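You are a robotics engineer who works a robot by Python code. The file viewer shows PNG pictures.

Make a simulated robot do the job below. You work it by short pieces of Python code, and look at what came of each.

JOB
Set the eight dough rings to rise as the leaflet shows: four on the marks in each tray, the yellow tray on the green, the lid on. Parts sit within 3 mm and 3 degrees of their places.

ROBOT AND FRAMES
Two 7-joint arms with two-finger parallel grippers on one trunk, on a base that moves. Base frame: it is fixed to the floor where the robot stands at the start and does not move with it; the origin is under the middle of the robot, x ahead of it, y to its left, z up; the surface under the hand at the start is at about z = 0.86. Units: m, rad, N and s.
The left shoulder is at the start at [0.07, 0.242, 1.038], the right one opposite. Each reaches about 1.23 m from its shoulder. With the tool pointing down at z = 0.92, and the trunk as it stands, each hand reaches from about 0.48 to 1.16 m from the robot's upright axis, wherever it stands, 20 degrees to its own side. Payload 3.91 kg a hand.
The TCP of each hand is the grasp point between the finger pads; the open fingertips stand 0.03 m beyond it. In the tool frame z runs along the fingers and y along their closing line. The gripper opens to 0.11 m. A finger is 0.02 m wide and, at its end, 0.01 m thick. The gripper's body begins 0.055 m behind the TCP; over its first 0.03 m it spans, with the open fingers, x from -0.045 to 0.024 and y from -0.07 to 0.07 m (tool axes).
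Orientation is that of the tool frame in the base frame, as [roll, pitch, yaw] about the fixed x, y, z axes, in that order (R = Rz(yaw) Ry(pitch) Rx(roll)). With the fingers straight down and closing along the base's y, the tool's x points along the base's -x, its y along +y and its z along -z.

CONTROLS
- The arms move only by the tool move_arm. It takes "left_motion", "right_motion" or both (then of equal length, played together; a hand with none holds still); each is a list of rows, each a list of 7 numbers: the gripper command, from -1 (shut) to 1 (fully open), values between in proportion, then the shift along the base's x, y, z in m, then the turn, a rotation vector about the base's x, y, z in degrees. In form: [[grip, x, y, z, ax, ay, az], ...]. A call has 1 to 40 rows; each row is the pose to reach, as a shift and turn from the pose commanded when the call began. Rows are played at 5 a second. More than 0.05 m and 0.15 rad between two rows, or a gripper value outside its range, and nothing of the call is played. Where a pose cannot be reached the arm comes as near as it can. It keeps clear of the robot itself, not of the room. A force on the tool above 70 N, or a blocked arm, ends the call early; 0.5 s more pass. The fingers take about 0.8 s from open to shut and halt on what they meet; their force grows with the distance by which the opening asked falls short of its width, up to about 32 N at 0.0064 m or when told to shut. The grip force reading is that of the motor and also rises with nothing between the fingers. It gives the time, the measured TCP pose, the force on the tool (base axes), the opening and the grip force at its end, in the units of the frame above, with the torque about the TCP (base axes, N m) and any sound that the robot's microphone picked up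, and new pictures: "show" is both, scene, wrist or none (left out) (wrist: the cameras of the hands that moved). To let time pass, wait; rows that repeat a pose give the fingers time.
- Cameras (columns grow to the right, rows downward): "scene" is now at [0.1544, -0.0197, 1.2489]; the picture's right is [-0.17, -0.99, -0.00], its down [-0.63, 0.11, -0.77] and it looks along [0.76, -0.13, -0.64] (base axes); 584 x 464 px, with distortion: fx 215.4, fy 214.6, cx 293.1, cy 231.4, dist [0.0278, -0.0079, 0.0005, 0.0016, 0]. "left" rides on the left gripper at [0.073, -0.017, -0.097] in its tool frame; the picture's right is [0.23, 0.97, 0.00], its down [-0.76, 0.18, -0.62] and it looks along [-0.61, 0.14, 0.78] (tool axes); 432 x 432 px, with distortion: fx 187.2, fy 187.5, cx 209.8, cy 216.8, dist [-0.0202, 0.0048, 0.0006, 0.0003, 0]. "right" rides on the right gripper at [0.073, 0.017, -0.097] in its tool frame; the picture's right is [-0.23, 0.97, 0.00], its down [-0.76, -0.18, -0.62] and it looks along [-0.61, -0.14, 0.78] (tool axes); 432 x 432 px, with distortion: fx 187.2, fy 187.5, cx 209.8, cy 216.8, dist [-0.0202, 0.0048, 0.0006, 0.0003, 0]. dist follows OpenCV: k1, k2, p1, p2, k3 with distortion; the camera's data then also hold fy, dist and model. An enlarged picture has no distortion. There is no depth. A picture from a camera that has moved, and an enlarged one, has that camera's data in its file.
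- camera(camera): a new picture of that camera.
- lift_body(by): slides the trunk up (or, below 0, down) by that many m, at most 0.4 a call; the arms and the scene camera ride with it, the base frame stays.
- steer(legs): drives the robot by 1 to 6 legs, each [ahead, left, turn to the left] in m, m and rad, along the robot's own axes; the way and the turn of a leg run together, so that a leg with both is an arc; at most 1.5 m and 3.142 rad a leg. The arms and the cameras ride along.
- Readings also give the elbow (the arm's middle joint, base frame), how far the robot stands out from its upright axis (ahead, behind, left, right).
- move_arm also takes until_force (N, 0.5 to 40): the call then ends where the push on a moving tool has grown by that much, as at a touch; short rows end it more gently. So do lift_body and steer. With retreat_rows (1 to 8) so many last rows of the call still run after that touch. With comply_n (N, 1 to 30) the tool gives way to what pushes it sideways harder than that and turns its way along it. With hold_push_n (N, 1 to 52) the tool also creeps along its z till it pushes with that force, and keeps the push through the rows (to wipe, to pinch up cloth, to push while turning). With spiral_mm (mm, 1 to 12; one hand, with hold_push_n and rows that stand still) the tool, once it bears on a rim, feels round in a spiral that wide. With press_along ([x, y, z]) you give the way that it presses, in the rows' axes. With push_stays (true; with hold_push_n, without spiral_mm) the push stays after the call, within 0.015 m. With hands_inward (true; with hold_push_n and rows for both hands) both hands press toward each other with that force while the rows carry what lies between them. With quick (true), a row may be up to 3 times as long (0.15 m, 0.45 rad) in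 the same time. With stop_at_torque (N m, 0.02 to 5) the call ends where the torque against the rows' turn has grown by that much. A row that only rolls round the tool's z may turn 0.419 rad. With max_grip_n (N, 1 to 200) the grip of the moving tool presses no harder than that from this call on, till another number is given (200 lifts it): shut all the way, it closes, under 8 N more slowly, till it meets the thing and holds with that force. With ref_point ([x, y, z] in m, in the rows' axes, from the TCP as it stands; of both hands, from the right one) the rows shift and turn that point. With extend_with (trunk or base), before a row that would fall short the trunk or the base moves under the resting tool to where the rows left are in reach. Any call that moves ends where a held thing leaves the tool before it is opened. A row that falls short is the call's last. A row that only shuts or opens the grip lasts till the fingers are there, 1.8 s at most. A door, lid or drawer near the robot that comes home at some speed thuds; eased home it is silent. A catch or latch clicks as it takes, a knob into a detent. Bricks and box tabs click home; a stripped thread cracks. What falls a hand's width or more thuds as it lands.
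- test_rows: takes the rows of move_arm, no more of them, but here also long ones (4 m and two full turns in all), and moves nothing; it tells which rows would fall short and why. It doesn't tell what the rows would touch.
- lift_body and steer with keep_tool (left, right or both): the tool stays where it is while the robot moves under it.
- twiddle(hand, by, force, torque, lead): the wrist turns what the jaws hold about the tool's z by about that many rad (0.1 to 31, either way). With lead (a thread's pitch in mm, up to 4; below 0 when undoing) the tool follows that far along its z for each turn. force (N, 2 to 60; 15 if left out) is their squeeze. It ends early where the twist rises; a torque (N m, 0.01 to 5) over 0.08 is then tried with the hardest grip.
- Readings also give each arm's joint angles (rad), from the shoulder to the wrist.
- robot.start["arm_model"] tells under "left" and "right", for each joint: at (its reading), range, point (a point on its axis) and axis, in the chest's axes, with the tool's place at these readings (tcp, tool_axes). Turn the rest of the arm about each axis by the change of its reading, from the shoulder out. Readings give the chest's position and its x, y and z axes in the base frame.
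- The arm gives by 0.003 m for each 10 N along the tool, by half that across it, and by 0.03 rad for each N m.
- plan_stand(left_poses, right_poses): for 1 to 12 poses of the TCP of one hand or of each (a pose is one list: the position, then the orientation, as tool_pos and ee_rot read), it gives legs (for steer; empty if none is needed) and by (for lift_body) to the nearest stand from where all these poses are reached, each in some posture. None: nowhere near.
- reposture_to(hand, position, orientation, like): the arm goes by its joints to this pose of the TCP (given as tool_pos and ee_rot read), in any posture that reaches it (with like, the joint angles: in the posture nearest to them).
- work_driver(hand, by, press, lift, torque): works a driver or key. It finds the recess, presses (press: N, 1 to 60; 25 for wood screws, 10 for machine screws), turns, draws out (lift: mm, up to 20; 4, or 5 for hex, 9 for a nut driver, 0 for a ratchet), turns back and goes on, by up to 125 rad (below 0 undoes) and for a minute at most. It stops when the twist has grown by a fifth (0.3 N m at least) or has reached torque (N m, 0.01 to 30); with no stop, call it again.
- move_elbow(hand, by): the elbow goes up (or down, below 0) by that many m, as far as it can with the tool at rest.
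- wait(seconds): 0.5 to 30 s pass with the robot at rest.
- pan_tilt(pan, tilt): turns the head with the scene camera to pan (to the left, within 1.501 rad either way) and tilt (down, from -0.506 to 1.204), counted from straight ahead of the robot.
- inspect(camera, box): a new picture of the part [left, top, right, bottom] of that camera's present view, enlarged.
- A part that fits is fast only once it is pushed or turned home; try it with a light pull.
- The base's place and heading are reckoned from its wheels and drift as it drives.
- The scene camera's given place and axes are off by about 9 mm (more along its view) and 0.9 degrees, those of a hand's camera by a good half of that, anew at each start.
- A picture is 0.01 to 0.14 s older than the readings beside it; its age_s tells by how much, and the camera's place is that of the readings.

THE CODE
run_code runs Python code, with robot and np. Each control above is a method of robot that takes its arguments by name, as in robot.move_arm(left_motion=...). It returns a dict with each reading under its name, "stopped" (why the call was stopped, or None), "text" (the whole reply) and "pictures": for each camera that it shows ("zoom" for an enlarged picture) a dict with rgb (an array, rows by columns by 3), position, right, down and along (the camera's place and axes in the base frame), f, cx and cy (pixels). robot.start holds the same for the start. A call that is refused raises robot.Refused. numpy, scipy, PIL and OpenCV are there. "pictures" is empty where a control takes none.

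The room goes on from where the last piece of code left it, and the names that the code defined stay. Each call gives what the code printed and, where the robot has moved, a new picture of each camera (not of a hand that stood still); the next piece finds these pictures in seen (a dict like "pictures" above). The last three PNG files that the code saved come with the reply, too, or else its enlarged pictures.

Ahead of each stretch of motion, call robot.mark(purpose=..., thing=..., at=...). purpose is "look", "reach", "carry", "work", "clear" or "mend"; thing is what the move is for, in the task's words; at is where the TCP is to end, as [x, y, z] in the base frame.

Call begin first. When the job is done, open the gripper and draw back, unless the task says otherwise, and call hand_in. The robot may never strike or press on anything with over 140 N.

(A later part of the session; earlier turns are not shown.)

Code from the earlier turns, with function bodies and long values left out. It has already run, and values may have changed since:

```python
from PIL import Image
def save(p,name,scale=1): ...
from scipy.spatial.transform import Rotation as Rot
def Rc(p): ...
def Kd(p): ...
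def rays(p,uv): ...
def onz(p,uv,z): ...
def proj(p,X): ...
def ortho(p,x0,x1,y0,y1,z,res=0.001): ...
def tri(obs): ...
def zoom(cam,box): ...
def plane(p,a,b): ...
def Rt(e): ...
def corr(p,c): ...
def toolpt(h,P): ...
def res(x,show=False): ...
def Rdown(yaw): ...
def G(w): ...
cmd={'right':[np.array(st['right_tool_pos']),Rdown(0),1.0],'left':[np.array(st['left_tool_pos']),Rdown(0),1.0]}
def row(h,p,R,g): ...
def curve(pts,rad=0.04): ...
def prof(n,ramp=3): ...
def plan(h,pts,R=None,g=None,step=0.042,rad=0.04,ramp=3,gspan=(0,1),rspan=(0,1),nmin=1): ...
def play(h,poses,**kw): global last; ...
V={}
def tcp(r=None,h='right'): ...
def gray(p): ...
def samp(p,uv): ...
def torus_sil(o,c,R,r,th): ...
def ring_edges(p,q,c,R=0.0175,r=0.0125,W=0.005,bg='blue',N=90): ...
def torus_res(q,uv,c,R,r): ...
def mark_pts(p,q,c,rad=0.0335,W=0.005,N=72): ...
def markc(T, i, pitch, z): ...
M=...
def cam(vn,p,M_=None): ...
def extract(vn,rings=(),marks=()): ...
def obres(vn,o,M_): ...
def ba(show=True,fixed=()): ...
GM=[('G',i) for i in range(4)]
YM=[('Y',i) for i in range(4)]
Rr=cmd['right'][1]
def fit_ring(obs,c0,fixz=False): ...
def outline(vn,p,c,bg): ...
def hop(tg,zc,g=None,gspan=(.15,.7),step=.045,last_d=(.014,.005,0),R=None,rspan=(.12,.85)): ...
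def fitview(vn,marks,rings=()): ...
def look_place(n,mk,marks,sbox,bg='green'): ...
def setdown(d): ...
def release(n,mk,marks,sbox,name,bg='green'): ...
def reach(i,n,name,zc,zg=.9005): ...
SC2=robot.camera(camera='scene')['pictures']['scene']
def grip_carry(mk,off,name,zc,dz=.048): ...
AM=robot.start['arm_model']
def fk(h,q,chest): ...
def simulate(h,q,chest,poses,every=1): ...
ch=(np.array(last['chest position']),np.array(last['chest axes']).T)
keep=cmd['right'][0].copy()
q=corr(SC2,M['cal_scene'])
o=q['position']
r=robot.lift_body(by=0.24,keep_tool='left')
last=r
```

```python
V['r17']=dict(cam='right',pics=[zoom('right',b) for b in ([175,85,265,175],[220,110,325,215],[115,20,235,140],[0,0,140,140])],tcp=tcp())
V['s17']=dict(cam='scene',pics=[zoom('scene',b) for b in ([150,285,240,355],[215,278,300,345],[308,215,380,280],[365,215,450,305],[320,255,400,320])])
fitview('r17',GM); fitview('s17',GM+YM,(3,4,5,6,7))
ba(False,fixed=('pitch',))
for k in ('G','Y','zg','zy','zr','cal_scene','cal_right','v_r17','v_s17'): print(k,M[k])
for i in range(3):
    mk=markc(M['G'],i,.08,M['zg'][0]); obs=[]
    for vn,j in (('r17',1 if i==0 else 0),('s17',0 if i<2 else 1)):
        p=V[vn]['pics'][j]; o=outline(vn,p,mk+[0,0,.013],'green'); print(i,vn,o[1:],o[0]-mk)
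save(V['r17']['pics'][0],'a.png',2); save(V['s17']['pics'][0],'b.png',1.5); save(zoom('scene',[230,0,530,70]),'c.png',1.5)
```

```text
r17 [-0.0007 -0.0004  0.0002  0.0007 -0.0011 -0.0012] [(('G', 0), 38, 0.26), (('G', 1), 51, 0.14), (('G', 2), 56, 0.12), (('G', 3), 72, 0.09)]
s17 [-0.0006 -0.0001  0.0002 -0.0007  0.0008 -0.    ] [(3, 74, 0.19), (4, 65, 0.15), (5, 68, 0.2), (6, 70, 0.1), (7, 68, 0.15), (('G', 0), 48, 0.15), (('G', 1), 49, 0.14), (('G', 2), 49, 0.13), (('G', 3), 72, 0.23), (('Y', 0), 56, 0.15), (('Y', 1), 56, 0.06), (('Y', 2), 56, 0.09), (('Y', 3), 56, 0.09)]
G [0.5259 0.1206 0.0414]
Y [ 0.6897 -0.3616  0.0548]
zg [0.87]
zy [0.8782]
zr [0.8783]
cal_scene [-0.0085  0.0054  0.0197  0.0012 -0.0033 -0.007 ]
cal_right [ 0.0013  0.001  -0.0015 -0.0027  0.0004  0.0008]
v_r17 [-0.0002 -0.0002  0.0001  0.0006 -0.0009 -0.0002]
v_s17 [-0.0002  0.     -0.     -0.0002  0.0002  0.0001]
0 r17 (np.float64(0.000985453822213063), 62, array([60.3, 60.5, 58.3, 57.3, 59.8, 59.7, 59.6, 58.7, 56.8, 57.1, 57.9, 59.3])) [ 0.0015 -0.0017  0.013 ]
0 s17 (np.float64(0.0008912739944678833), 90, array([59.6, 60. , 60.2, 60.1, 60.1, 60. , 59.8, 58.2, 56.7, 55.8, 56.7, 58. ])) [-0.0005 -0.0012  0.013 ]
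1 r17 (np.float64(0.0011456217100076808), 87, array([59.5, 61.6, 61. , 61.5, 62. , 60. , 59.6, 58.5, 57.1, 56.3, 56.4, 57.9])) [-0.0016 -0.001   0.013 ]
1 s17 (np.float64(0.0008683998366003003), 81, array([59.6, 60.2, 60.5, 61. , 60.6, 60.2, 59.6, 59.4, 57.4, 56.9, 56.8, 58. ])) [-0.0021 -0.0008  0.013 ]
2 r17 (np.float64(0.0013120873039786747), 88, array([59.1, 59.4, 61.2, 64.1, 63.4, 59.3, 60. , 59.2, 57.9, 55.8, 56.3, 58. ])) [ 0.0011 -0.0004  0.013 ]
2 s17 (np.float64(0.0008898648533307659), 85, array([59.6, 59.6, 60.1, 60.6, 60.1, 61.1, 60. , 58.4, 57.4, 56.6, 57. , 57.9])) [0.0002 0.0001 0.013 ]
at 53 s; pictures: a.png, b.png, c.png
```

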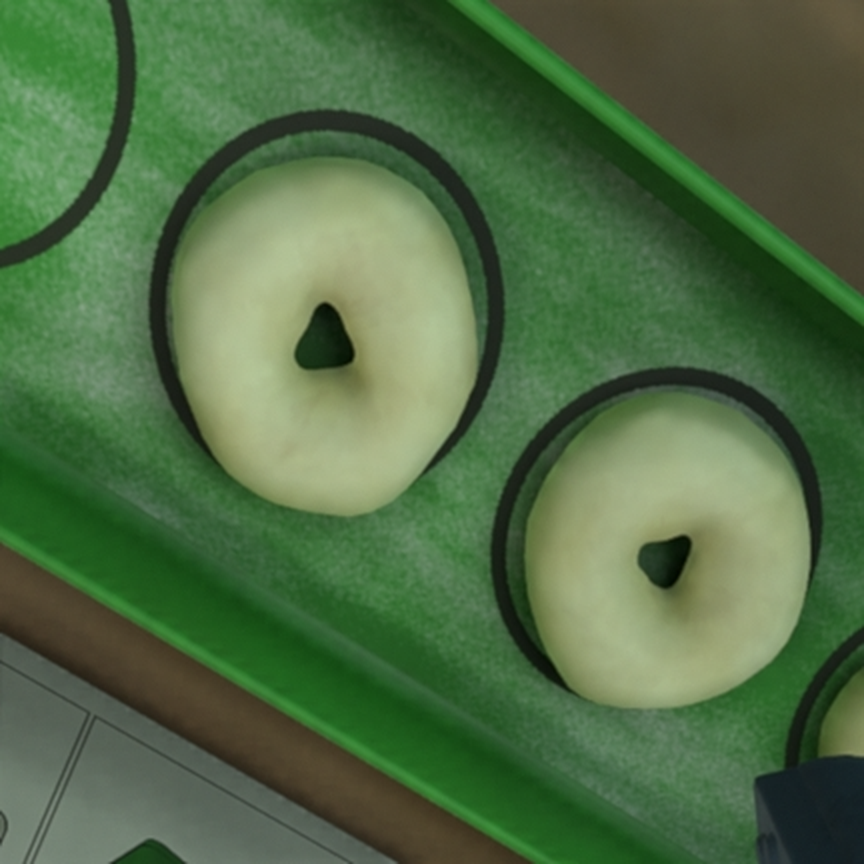

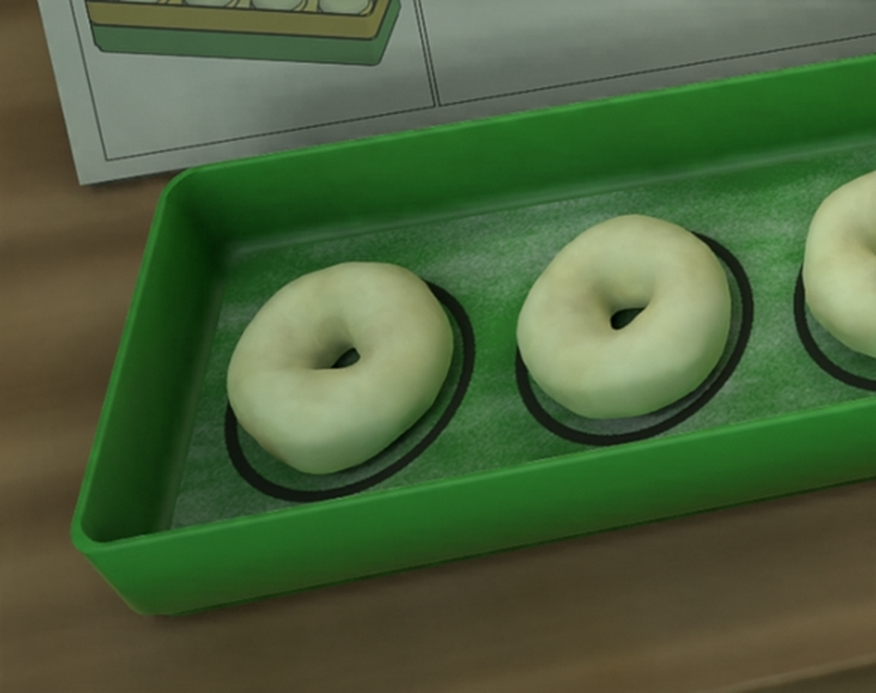

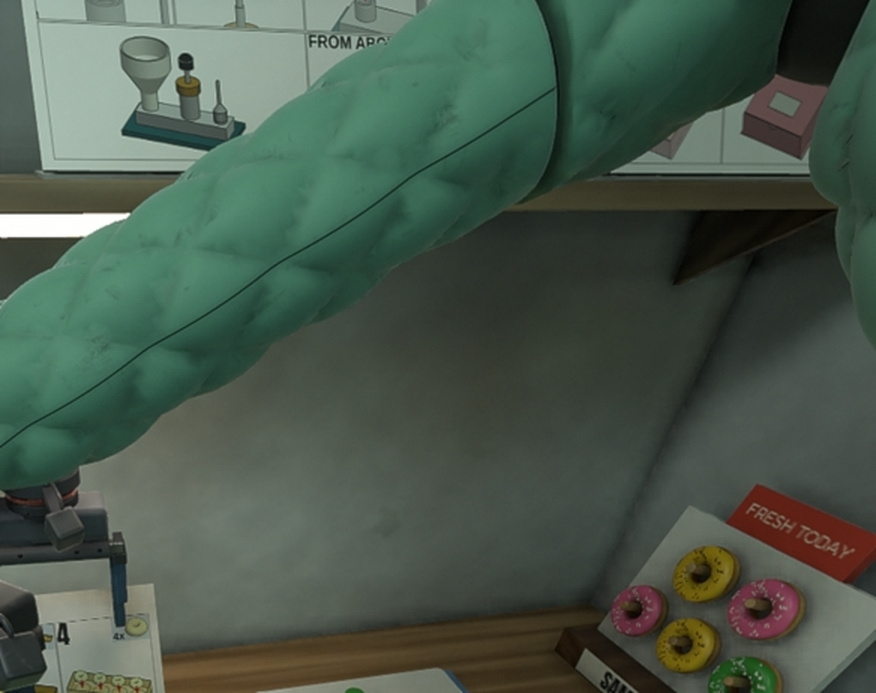

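```python
def green_only(p,q,c):
    uv=ring_edges(p,q,c,M['R'][0],M['r'][0],bg='green'); return uv
for i,vs in ((0,[('r6',0),('r17',1),('s17',0),('s12',0)]),(1,[('r11',0),('r17',0),('s17',0),('s12',0)]),(2,[('r16',0),('r17',0),('s17',1),('s16',0)])):
    mk=markc(M['G'],i,.08,M['zg'][0]); obs=[]
    for vn,j in vs:
        p=V[vn]['pics'][j]; q=cam(vn,p); obs.append((q,green_only(p,q,mk+[0,0,.013])))
    print(i,fit_ring(obs,mk+[0,0,.013])[0]-mk,fit_ring(obs[:3],mk+[0,0,.013])[0]-mk)
mk=markc(M['G'],1,.08,M['zg'][0])
print('hole',tri([(cam('r17',V['r17']['pics'][0]),(666/2-.25,559/2-.25)),(cam('s17',V['s17']['pics'][0]),(625/1.5,318/1.5)),(cam('r11',V['r11']['pics'][0]),(402/2,445/2))])[0]-mk)
print(onz(cam('r17',V['r17']['pics'][0]),(666/2-.25,559/2-.25),mk[2]+.013)-mk)
o=outline('r1',V['r1']['pics'][1],np.r_[M['ring1'],M['zr']],'blue'); print(o[0],M['mc'],M['zr'])
```

```text
0 [ 0.0013 -0.0004  0.0109] [0.0015 0.0001 0.0099]
1 [-0.0009 -0.0004  0.012 ] [-0.0008 -0.0002  0.0113]
2 [0.0015 0.0002 0.0113] [0.0015 0.0002 0.0111]
hole [-0.0009  0.0004  0.01  ]
[[-0.0014 -0.0008  0.013 ]]
[ 0.4975 -0.3267  0.8783] [ 0.4527 -0.1847  0.865 ] [0.8783]
at 53 s; pictures: none, as the robot has not moved
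```

```python
cmd['right'][0]=np.array(last['right_tool_pos']); c=M['ring3']
robot.mark(purpose='reach',thing='fourth dough ring',at=[float(c[0]),float(c[1]),.9005])
r=play('right',plan('right',[(c[0],c[1],1.02),(c[0],c[1],.925)],g=G(.076),step=.045,rad=.08,ramp=4.5,gspan=(.1,.6))); print(r['right_joint angles'])
V['r18']=dict(cam='right',pics=[zoom('right',[130,100,300,270])],tcp=tcp()); save(V['r18']['pics'][0],'a.png',2)
o=outline('r18',V['r18']['pics'][0],np.r_[c,M['zr']],'blue'); off=o[0]-tcp()[0]; print(o,off)
```

```text
t 57.5 stop None | cmd [ 0.5072 -0.5065  0.925 ] pos [0.507, -0.5087, 0.9259] rot [-3.14, 0.0, -2.313] F [-1.1, 0.1, 0.5] T [-0.01, -0.01, 0.02] w 0.0762 gf 0.1 elbow [0.1105, -0.7832, 1.2671] {"right joints allow a turn about the tool's z of": [3.142, -2.793]}
[1.829, 1.564, -2.183, 2.229, 1.34, -1.288, -0.129]
(array([ 0.5072, -0.506 ,  0.8783]), np.float64(0.0005936724491871346), 85, array([60.6, 59.8, 59.9, 59.8, 59.7, 59.7, 60.2, 60. , 59. , 59.1, 59.7, 60.2])) [ 0.0002  0.0027 -0.0476]
at 58 s; pictures: scene, right, a.png
```

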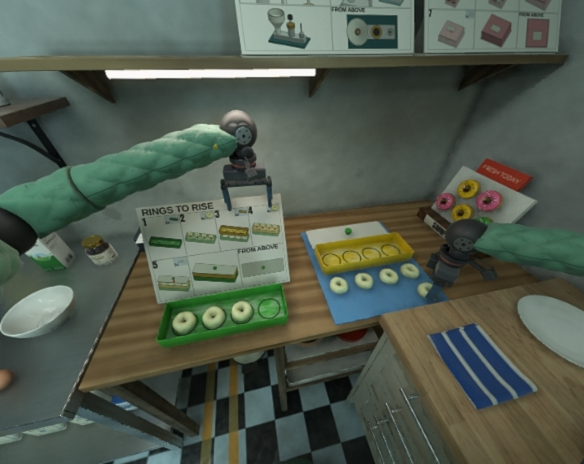

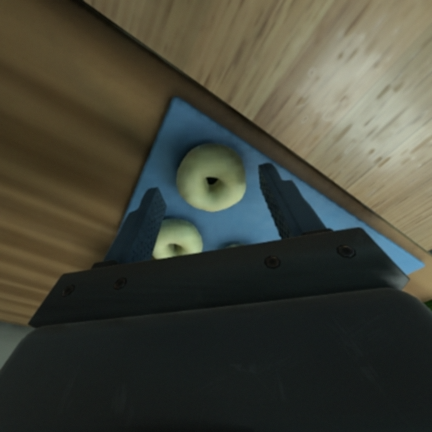

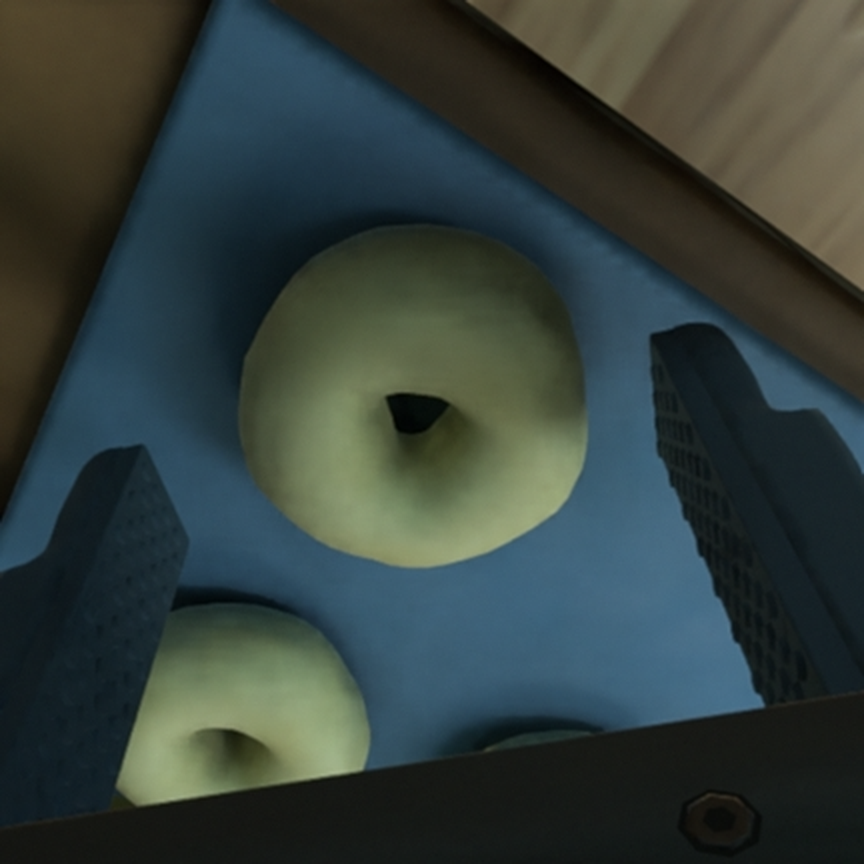

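```python
cmd['right'][0]+=np.array([0,-.002,.0005])
r=play('right',plan('right',[(c[0],c[1]+.0003,.9)],step=.012,ramp=2))
V['r19']=dict(cam='right',pics=[zoom('right',[130,100,300,270])],tcp=tcp())
o=outline('r19',V['r19']['pics'][0],np.r_[c,M['zr']],'blue'); off=o[0]-tcp()[0]; print(off)
def grip_carry(mk,off,name,zc,dz=.049,w=.051):
    p0=cmd['right'][0].copy()
    play('right',[(p0,Rr,G(w))])
    robot.mark(purpose='carry',thing=name,at=[float(mk[0]),float(mk[1]),float(mk[2]+.04)])
    u=Rr[:,0]; o=u*(u@off)
    p0=cmd['right'][0]; tg=np.array([mk[0]-o[0],mk[1]-o[1],mk[2]+dz])
    P=plan('right',[(p0[0],p0[1],zc),(tg[0],tg[1],zc),tg],step=.048,rad=0.035,ramp=4)
    return play('right',P)
mk=markc(M['G'],3,.08,M['zg'][0])
if np.linalg.norm(off[:2])<.003 and abs(r['right_ft_force'][2])<3:
    p0=cmd['right'][0].copy(); r=play('right',[(p0,Rr,G(w)) for w in (.064,.057,.051)])
    def carry(mk,off,name,zc,dz=.049):
        robot.mark(purpose='carry',thing=name,at=[float(mk[0]),float(mk[1]),float(mk[2]+.04)])
        u=Rr[:,0]; o=u*(u@off)
        p0=cmd['right'][0]; tg=np.array([mk[0]-o[0],mk[1]-o[1],mk[2]+dz])
        return play('right',plan('right',[(p0[0],p0[1],zc),(tg[0],tg[1],zc),tg],step=.048,rad=0.035,ramp=4))
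    r=carry(mk,off,'fourth dough ring',.985)
    c,obs=look_place(20,mk,GM[2:],[215,272,305,345])
```

```text
t 58.6 stop None | cmd [ 0.5072 -0.5062  0.9   ] pos [0.5075, -0.5038, 0.8997] rot [-3.14, 0.0, -2.313] F [-1.3, -0.2, 0.3] T [0.0, -0.02, -0.04] w 0.0762 gf 0.0 elbow [0.1193, -0.7821, 1.2649] {"right joints allow a turn about the tool's z of": [2.967, -2.793]}
[-0.0011 -0.0028 -0.0214]
t 60.8 stop None | cmd [ 0.5072 -0.5062  0.9   ] pos [0.5063, -0.5054, 0.8998] rot [3.137, 0.002, -2.313] F [-0.6, 0.6, 0.0] T [-0.01, 0.01, 0.03] w 0.0496 gf 0.6 elbow [0.1176, -0.7814, 1.2663] {'left_mean force': [0.04, 0.09, 0.0], 'right_mean force': [0.03, -0.17, 0.11], "right joints allow a turn about the tool's z of": [2.967, -2.793]}
t 65.3 stop None | cmd [0.5327 0.0027 0.919 ] pos [0.5307, 0.0032, 0.9184] rot [3.136, -0.002, -2.315] F [0.8, 0.0, 0.3] T [0.02, -0.02, -0.03] w 0.0493 gf 0.1 elbow [0.5617, -0.4744, 1.2688] {"right joints allow a turn about the tool's z of": [2.094, -3.84]}
r20 [-0.0003  0.0004  0.0002 -0.0007 -0.0007  0.0003] [(('G', 2), 21, 0.11), (('G', 3), 59, 0.05)]
s20 [-0.      0.      0.0002  0.     -0.0001 -0.0002] [(('G', 2), 49, 0.08), (('G', 3), 43, 0.05)]
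ring-mark [0.0015 0.0034 0.0147] ring-tcp [ 0.0016  0.0009 -0.0337] 0.002752987261450293 [55, 31]
at 65 s; pictures: scene, right, a.png, b.png
```

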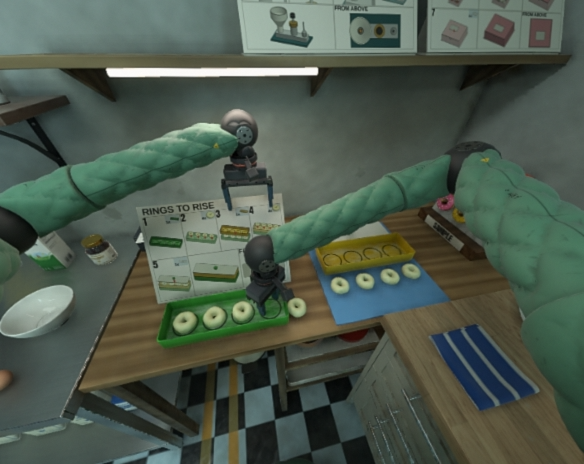

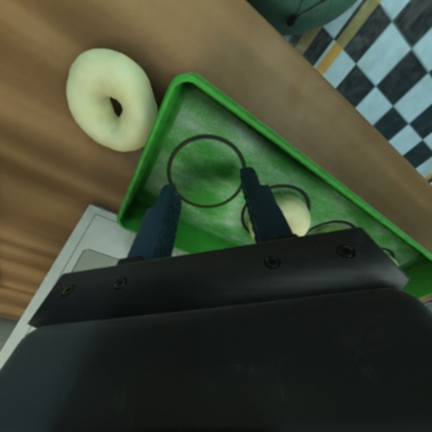

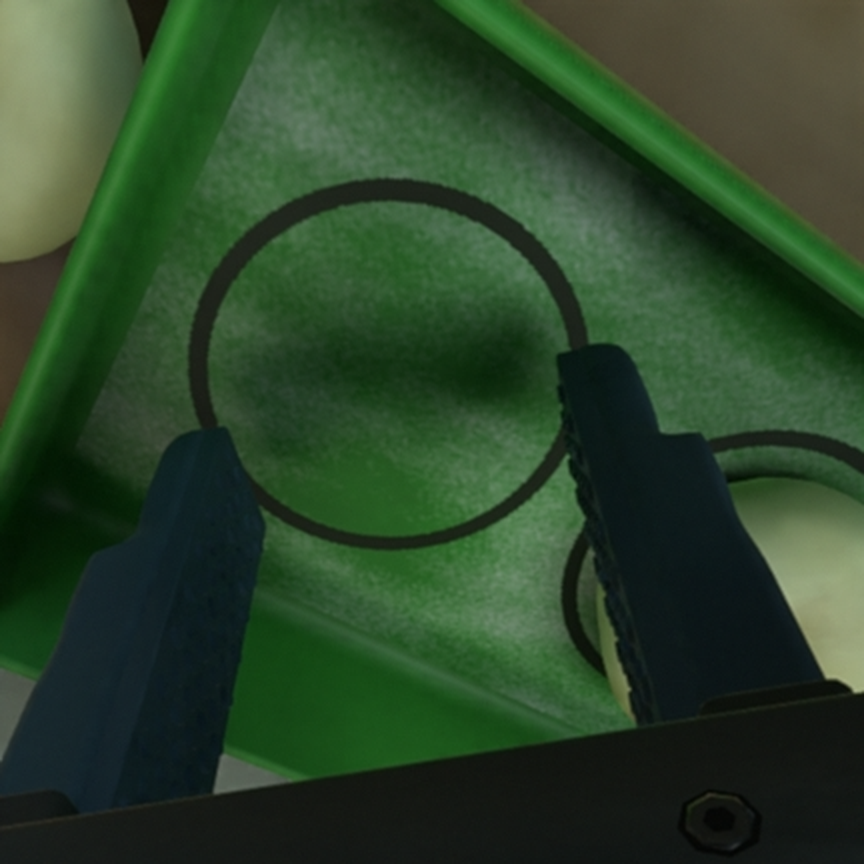

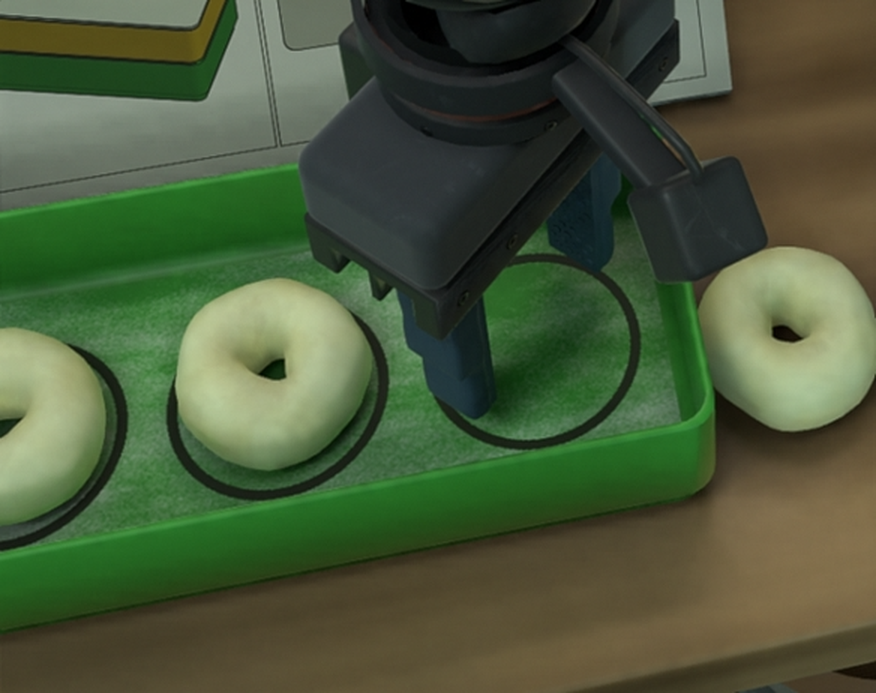

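```python
print(last['text'])
V['r21']=dict(cam='right',pics=[zoom('right',b) for b in ([45,30,185,170],[130,100,300,270],[90,50,432,310])],tcp=tcp())
V['s21']=dict(cam='scene',pics=[zoom('scene',b) for b in ([255,278,325,333],[150,285,240,355],[215,278,300,345],[308,215,380,280],[365,215,450,305],[320,255,400,320])])
fitview('r21',GM[2:]); fitview('s21',GM+YM,(4,5,6,7))
c0=np.r_[onz(cam('r21',seen['right']),(114,104),.870)[0]]; print(c0)
def ring_edges_g(p,q,c,ch=1):
    pp=dict(p); pp['rgb']=np.asarray(p['rgb'])[...,[ch,0,2]]; return ring_edges(pp,q,c,M['R'][0],M['r'][0],bg='green',W=.006)
for it in range(3):
    obs=[(cam(vn,V[vn]['pics'][0]),ring_edges_g(V[vn]['pics'][0],cam(vn,V[vn]['pics'][0]),c0)) for vn in ('r21','s21')]
    c0,e=fit_ring(obs,c0)
print(c0,e,[len(o[1]) for o in obs]); cdrop=c0
for q,uv in obs:
    d=onz(q,uv,c0[2])-c0; a=np.degrees(np.arctan2(d[:,1],d[:,0]))%360; rr=torus_res(q,uv,c0,M['R'][0],M['r'][0])+M['R'][0]+M['r'][0]
    k=np.argsort(a); rad=np.interp(np.arange(0,360,15),a[k],rr[k],period=360); print(np.round((rad[:12]+rad[12:])*1000,1))
save(V['r21']['pics'][0],'a.png',2); save(V['s21']['pics'][0],'b.png',1.5)
q=cam('r21',seen['right']); Image.fromarray(ortho(q,.44,.62,-.14,.1,.909,.00025)).save('c.png')
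```

```text
t: 65.3
left_tool_pos: [0.7394, 0.0274, 1.133]
left_ee_rot: [3.141, -0.002, -3.141]
left_ft_force: [0.4, -0.6, -0.9]
left_ft_torque: [-0.03, -0.02, 0.0]
left_gripper_width: 0.1098
left_finger_force: 0.1
left_joint angles: [1.436, 0.527, -1.299, 1.833, -1.641, 1.796, -1.861]
left_elbow: [0.5506, 0.4866, 1.2204]
right_tool_pos: [0.5307, 0.0032, 0.9184]
right_ee_rot: [3.136, -0.002, -2.315]
right_ft_force: [0.8, 0.0, 0.3]
right_ft_torque: [0.02, -0.02, -0.03]
right_gripper_width: 0.0493
right_finger_force: 0.1
right_joint angles: [1.583, 0.503, -1.944, 2.204, 1.347, -1.269, 0.908]
right_elbow: [0.5617, -0.4744, 1.2688]
right joints allow a turn about the tool's z of: [2.094, -3.84]
trunk travel left (down, up): [-0.723, 0.217]
robot x, y, heading: [-0.0011, -0.0027, 0.001]
stands out: [0.795, 0.27, 0.569, 0.56]
chest position: [0.0134, 0.0001, 1.2774]
chest axes: [[0.9999, 0.0, -0.0104], [0.0, 1.0, -0.0002], [0.0104, 0.0002, 0.9999]]
head pan, tilt: [-0.168, 0.688]
r21 [-0.0003  0.0005  0.0001 -0.0006 -0.0007  0.0005] [(('G', 2), 33, 0.2), (('G', 3), 59, 0.05)]
s21 [-0.0002 -0.      0.0001 -0.0001  0.0003 -0.    ] [(4, 65, 0.15), (5, 67, 0.2), (6, 67, 0.1), (7, 66, 0.12), (('G', 0), 48, 0.14), (('G', 1), 49, 0.11), (('G', 2), 49, 0.13), (('G', 3), 45, 0.07), (('Y', 0), 56, 0.05), (('Y', 1), 56, 0.05), (('Y', 2), 56, 0.06), (('Y', 3), 56, 0.06)]
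[ 0.5215 -0.0817  0.87  ]
[ 0.522  -0.0799  0.8704] 0.0009207981644327711 [90, 90]
[59.7 59.9 60.4 60.5 60.4 60.5 58.4 59.6 57.6 57.3 58.2 59.6]
[59.7 59.4 60.6 60.6 60.1 60.2 58.4 58.9 61.9 57.5 57.9 59.4]
at 65 s; pictures: a.png, b.png, c.png
```

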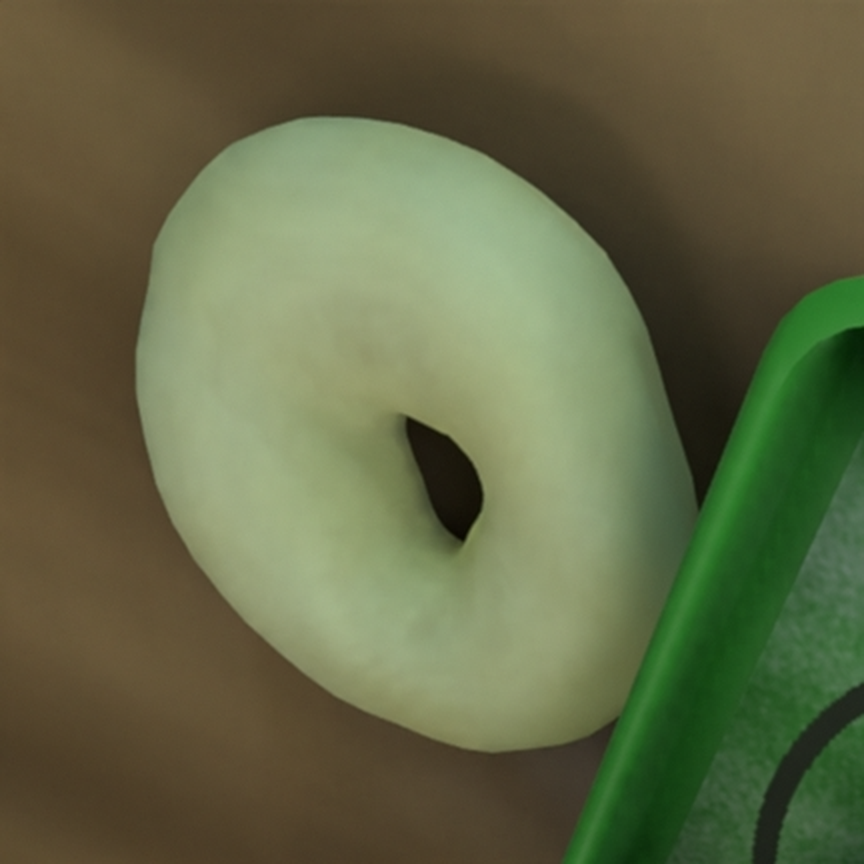

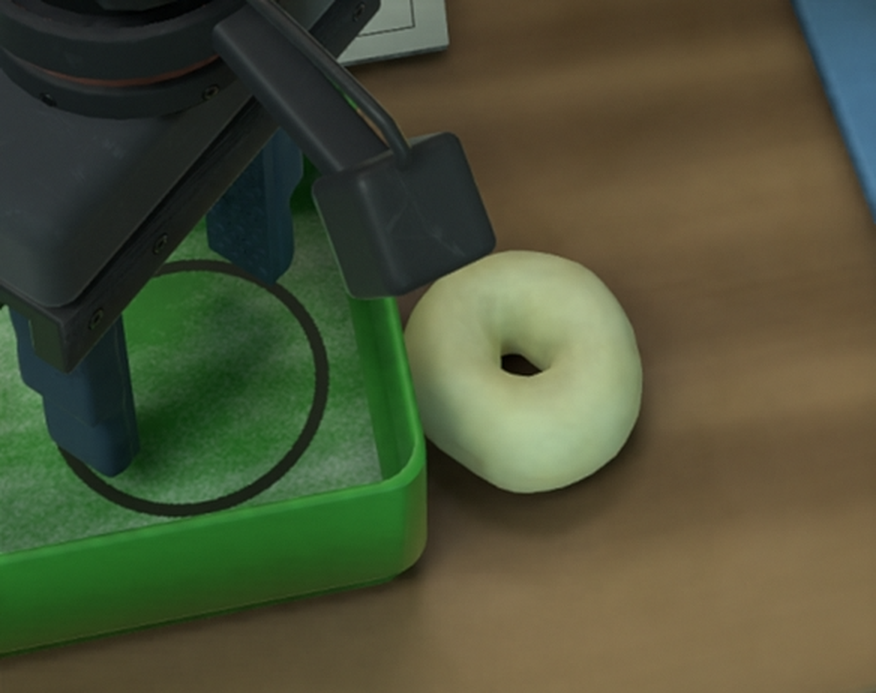

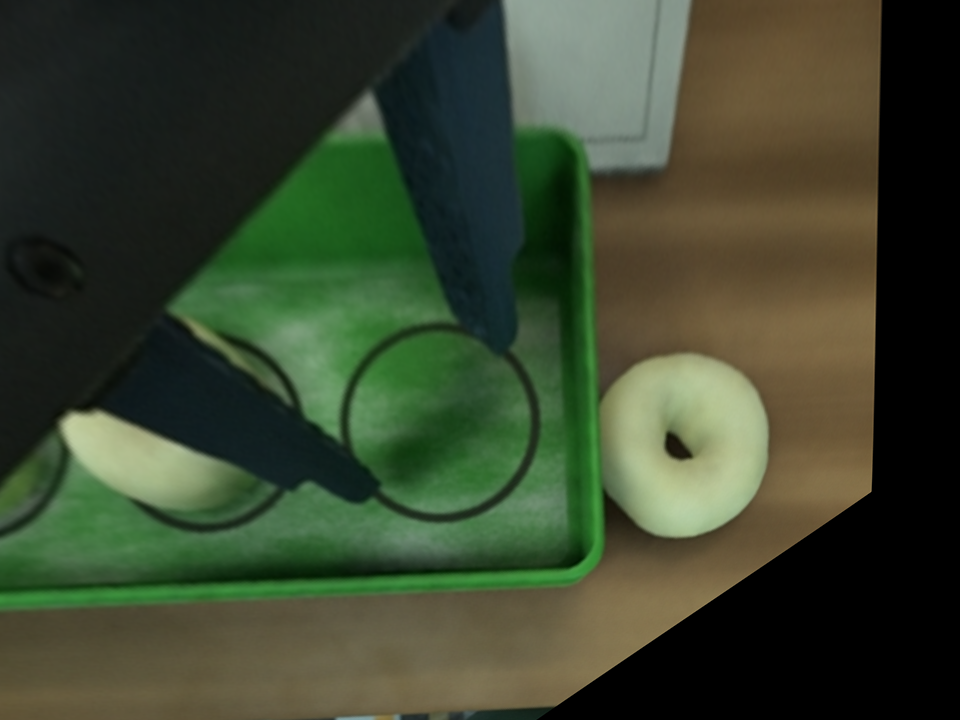

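```python
R92=Rdown(92.4)
robot.mark(purpose='mend',thing='fourth dough ring',at=[float(cdrop[0]),float(cdrop[1]),.892])
p0=cmd['right'][0].copy(); tg=np.array([cdrop[0]+.0008,cdrop[1]-.001,.8922])
P=plan('right',[(p0[0],p0[1],.972),(tg[0],tg[1],.972),tg],R=R92,g=G(.076),step=.028,rad=.03,ramp=3.5,rspan=(0.03,.72),gspan=(.2,.5)); print(np.array([q[0] for q in P]))
r=play('right',P)
V['r22']=dict(cam='right',pics=[zoom('right',[130,100,300,270])],tcp=tcp()); p=V['r22']['pics'][0]; save(p,'a.png',2); q=cam('r22',p)
c,e=fit_ring([(q,ring_edges_g(p,q,cdrop,0))],cdrop,True); off=c-tcp()[0]; print(c,e,off)
```

```text
[[ 0.5327  0.0027  0.9233]
 [ 0.5327  0.0027  0.9338]
 [ 0.5326  0.0018  0.9503]
 [ 0.5311 -0.0111  0.9666]
 [ 0.5286 -0.0317  0.9717]
 [ 0.5261 -0.0531  0.9719]
 [ 0.5239 -0.0718  0.9629]
 [ 0.5229 -0.0796  0.9432]
 [ 0.5228 -0.0809  0.9217]
 [ 0.5228 -0.0809  0.9057]
 [ 0.5228 -0.0809  0.8959]
 [ 0.5228 -0.0809  0.8922]]
t 68.9 stop None | cmd [ 0.5228 -0.0809  0.8922] pos [0.5224, -0.078, 0.8909] rot [3.14, 0.003, -1.527] F [0.0, -0.5, 1.4] T [0.0, 0.02, -0.04] w 0.0757 gf 0.0 elbow [0.5207, -0.5455, 1.2695] {"right joints allow a turn about the tool's z of": [3.142, -3.142]}
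[ 0.5228 -0.0796  0.8704] 0.0007571645123530272 [ 0.0004 -0.0016 -0.0205]
at 69 s; pictures: scene, right, a.png
```

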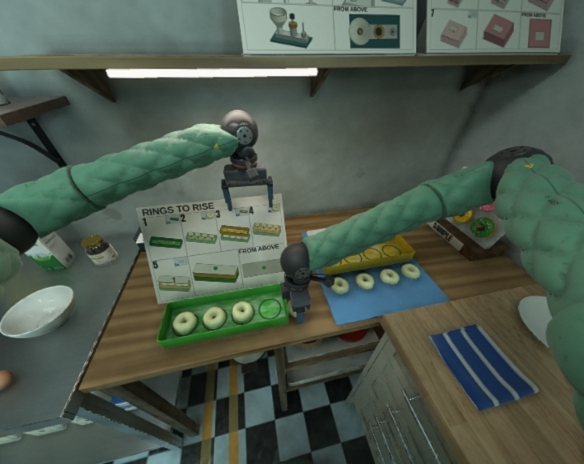

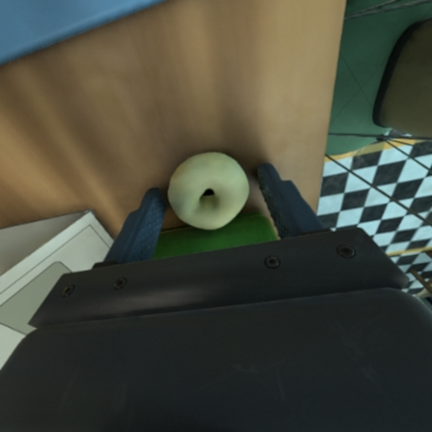

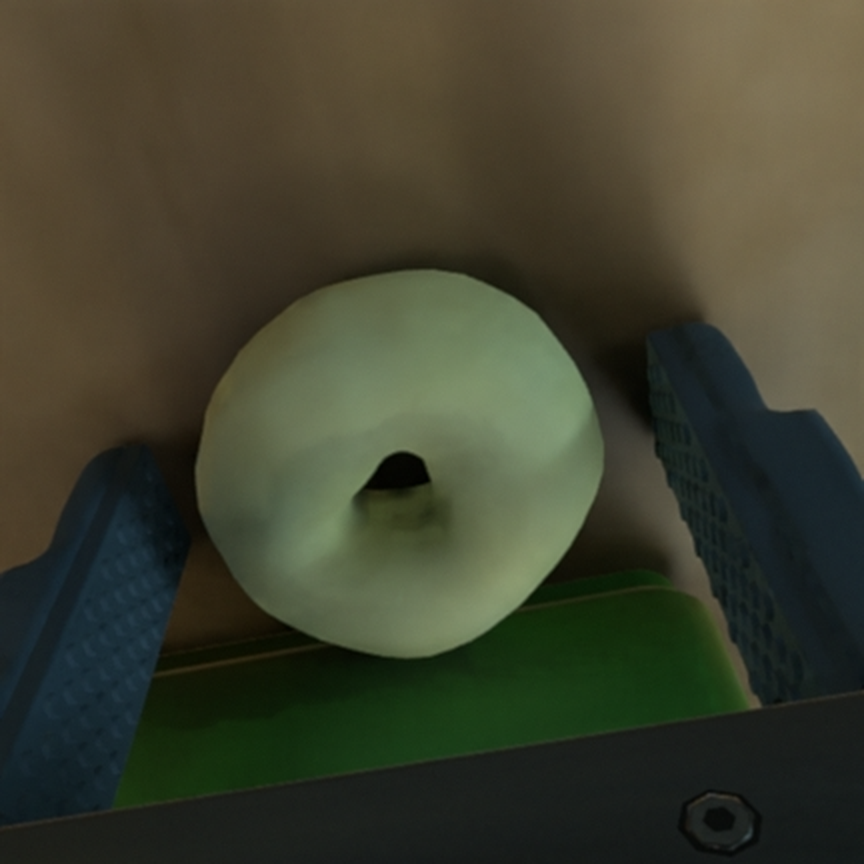

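```python
Rr=R92; p0=cmd['right'][0].copy()+[0,-.001,0]
r=play('right',[(p0,Rr,G(w)) for w in (.062,.054,.0475)])
V['r23']=dict(cam='right',pics=[zoom('right',[130,100,300,270])],tcp=tcp()); save(V['r23']['pics'][0],'c.png',2)
robot.mark(purpose='mend',thing='fourth dough ring',at=[float(mk[0]),float(mk[1]),.906])
tg=np.array([mk[0]+.0005,mk[1]-.0003,.914])
P=plan('right',[(p0[0],p0[1]-.005,.965),(tg[0],tg[1],.965),tg],step=.035,rad=.018,ramp=2.5); print(len(P))
r=play('right',P)
c,obs=look_place(24,mk,GM[2:],[215,272,305,345])
```

```text
t 71.4 stop None | cmd [ 0.5228 -0.0819  0.8922] pos [0.5216, -0.0801, 0.8924] rot [-3.139, 0.0, -1.53] F [-0.1, -0.3, 0.4] T [0.01, 0.02, -0.01] w 0.0478 gf 0.9 elbow [0.5159, -0.5466, 1.2724] {'left_mean force': [0.06, -0.19, -0.18], 'right_mean force': [0.06, -0.09, 0.08], "right joints allow a turn about the tool's z of": [3.142, -3.142]}
8
t 74.1 stop None | cmd [0.5313 0.0004 0.914 ] pos [0.5294, -0.001, 0.9125] rot [-3.139, 0.0, -1.53] F [0.1, 0.7, 0.3] T [0.02, 0.0, -0.01] w 0.0473 gf 0.6 elbow [0.5629, -0.4694, 1.28] {"right joints allow a turn about the tool's z of": [2.967, -3.142]}
r24 [ 0.0004  0.0006  0.0005 -0.0006  0.0006  0.0003] [(('G', 2), 27, 0.32), (('G', 3), 23, 0.12)]
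s24 [ 0.      0.      0.0001 -0.0004  0.0004  0.0009] [(('G', 2), 48, 0.17), (('G', 3), 32, 0.16)]
ring-mark [-0.0023 -0.002   0.0186] ring-tcp [-0.0008 -0.0003 -0.0239] 0.001929697449260309 [78, 42]
at 74 s; pictures: scene, right, c.png, a.png, b.png
```

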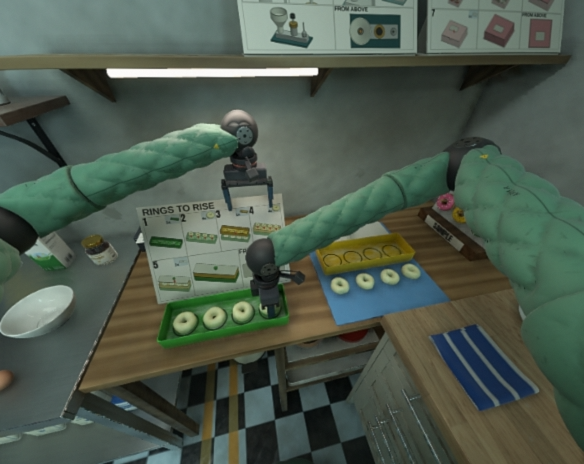

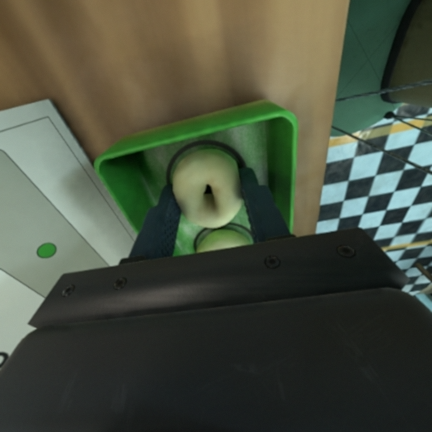

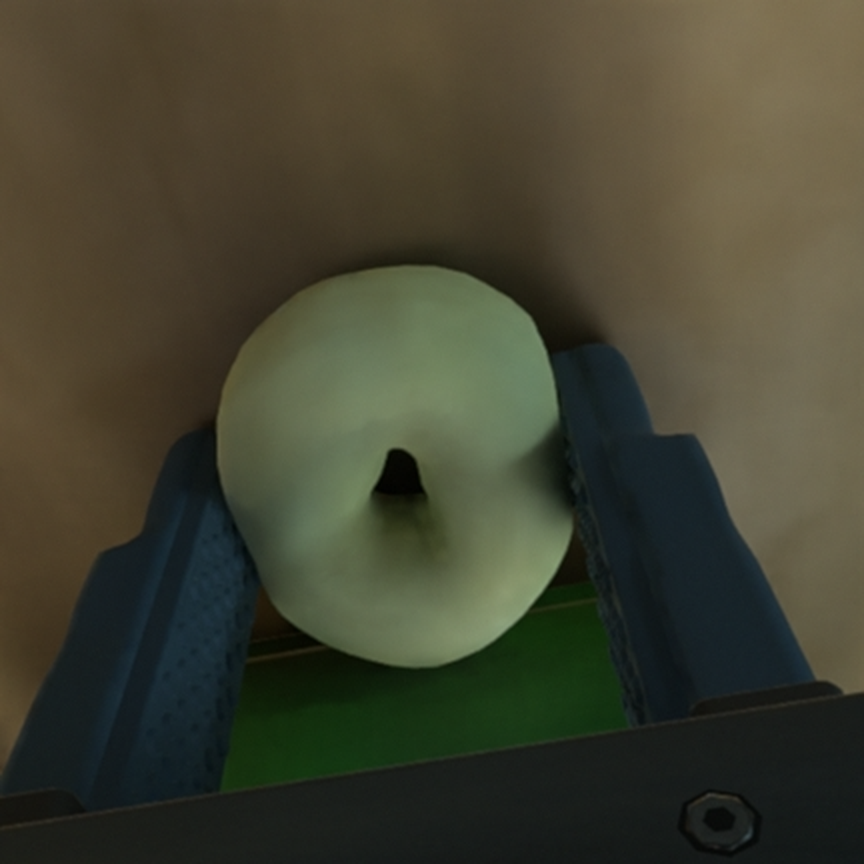

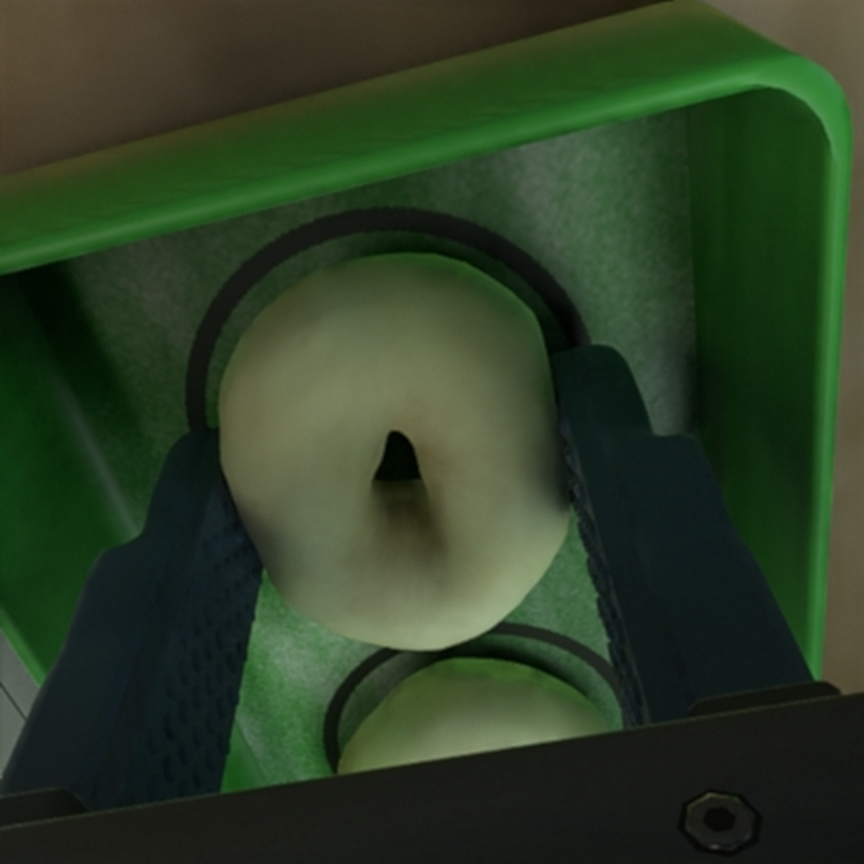

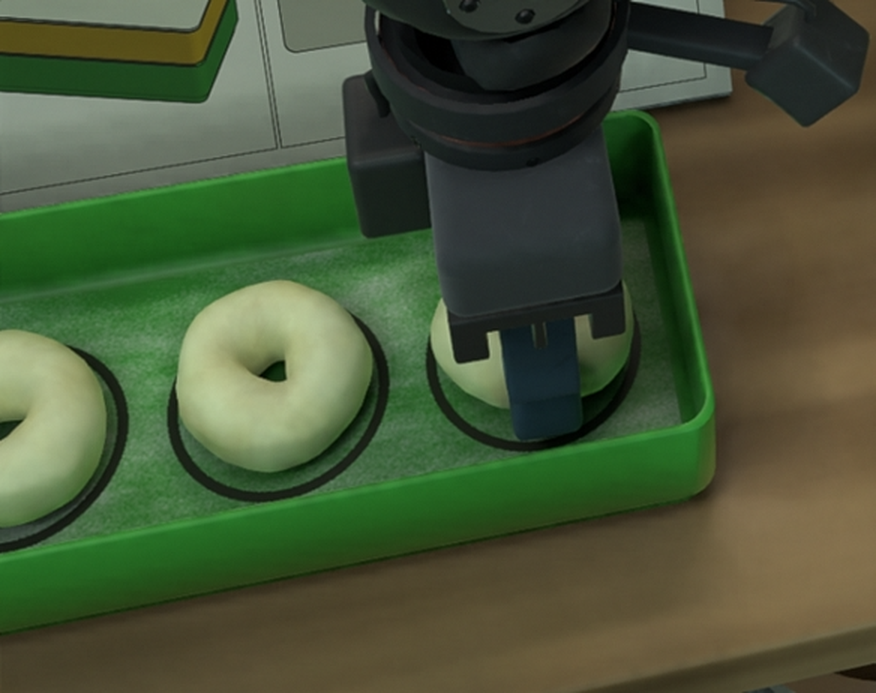

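```python
r=setdown([.001,.0013,-.007])
c,obs=look_place(25,mk,GM[2:],[215,272,305,345])
for o in obs: print(fit_ring([o],mk+[0,0,.012],True)[0]-mk)
```

```text
t 75.0 stop None | cmd [0.5323 0.0017 0.907 ] pos [0.5303, 0.0016, 0.9055] rot [-3.139, 0.0, -1.53] F [-0.8, -0.4, 0.5] T [-0.02, -0.01, 0.02] w 0.0473 gf 0.7 elbow [0.564, -0.4669, 1.2746] {"right joints allow a turn about the tool's z of": [2.967, -3.142]}
r25 [ 0.0004  0.0005  0.0004 -0.0006  0.0001  0.0008] [(('G', 2), 24, 0.09), (('G', 3), 26, 0.15)]
s25 [ 0.     -0.      0.     -0.0006  0.0006  0.0018] [(('G', 2), 48, 0.2), (('G', 3), 33, 0.19)]
ring-mark [-0.0015  0.0002  0.013 ] ring-tcp [-0.0009 -0.0007 -0.0225] 0.001781363357967994 [72, 43]
[-0.0017  0.0006  0.012 ]
[-0.0004  0.0003  0.012 ]
at 75 s; pictures: scene, right, a.png, b.png
```

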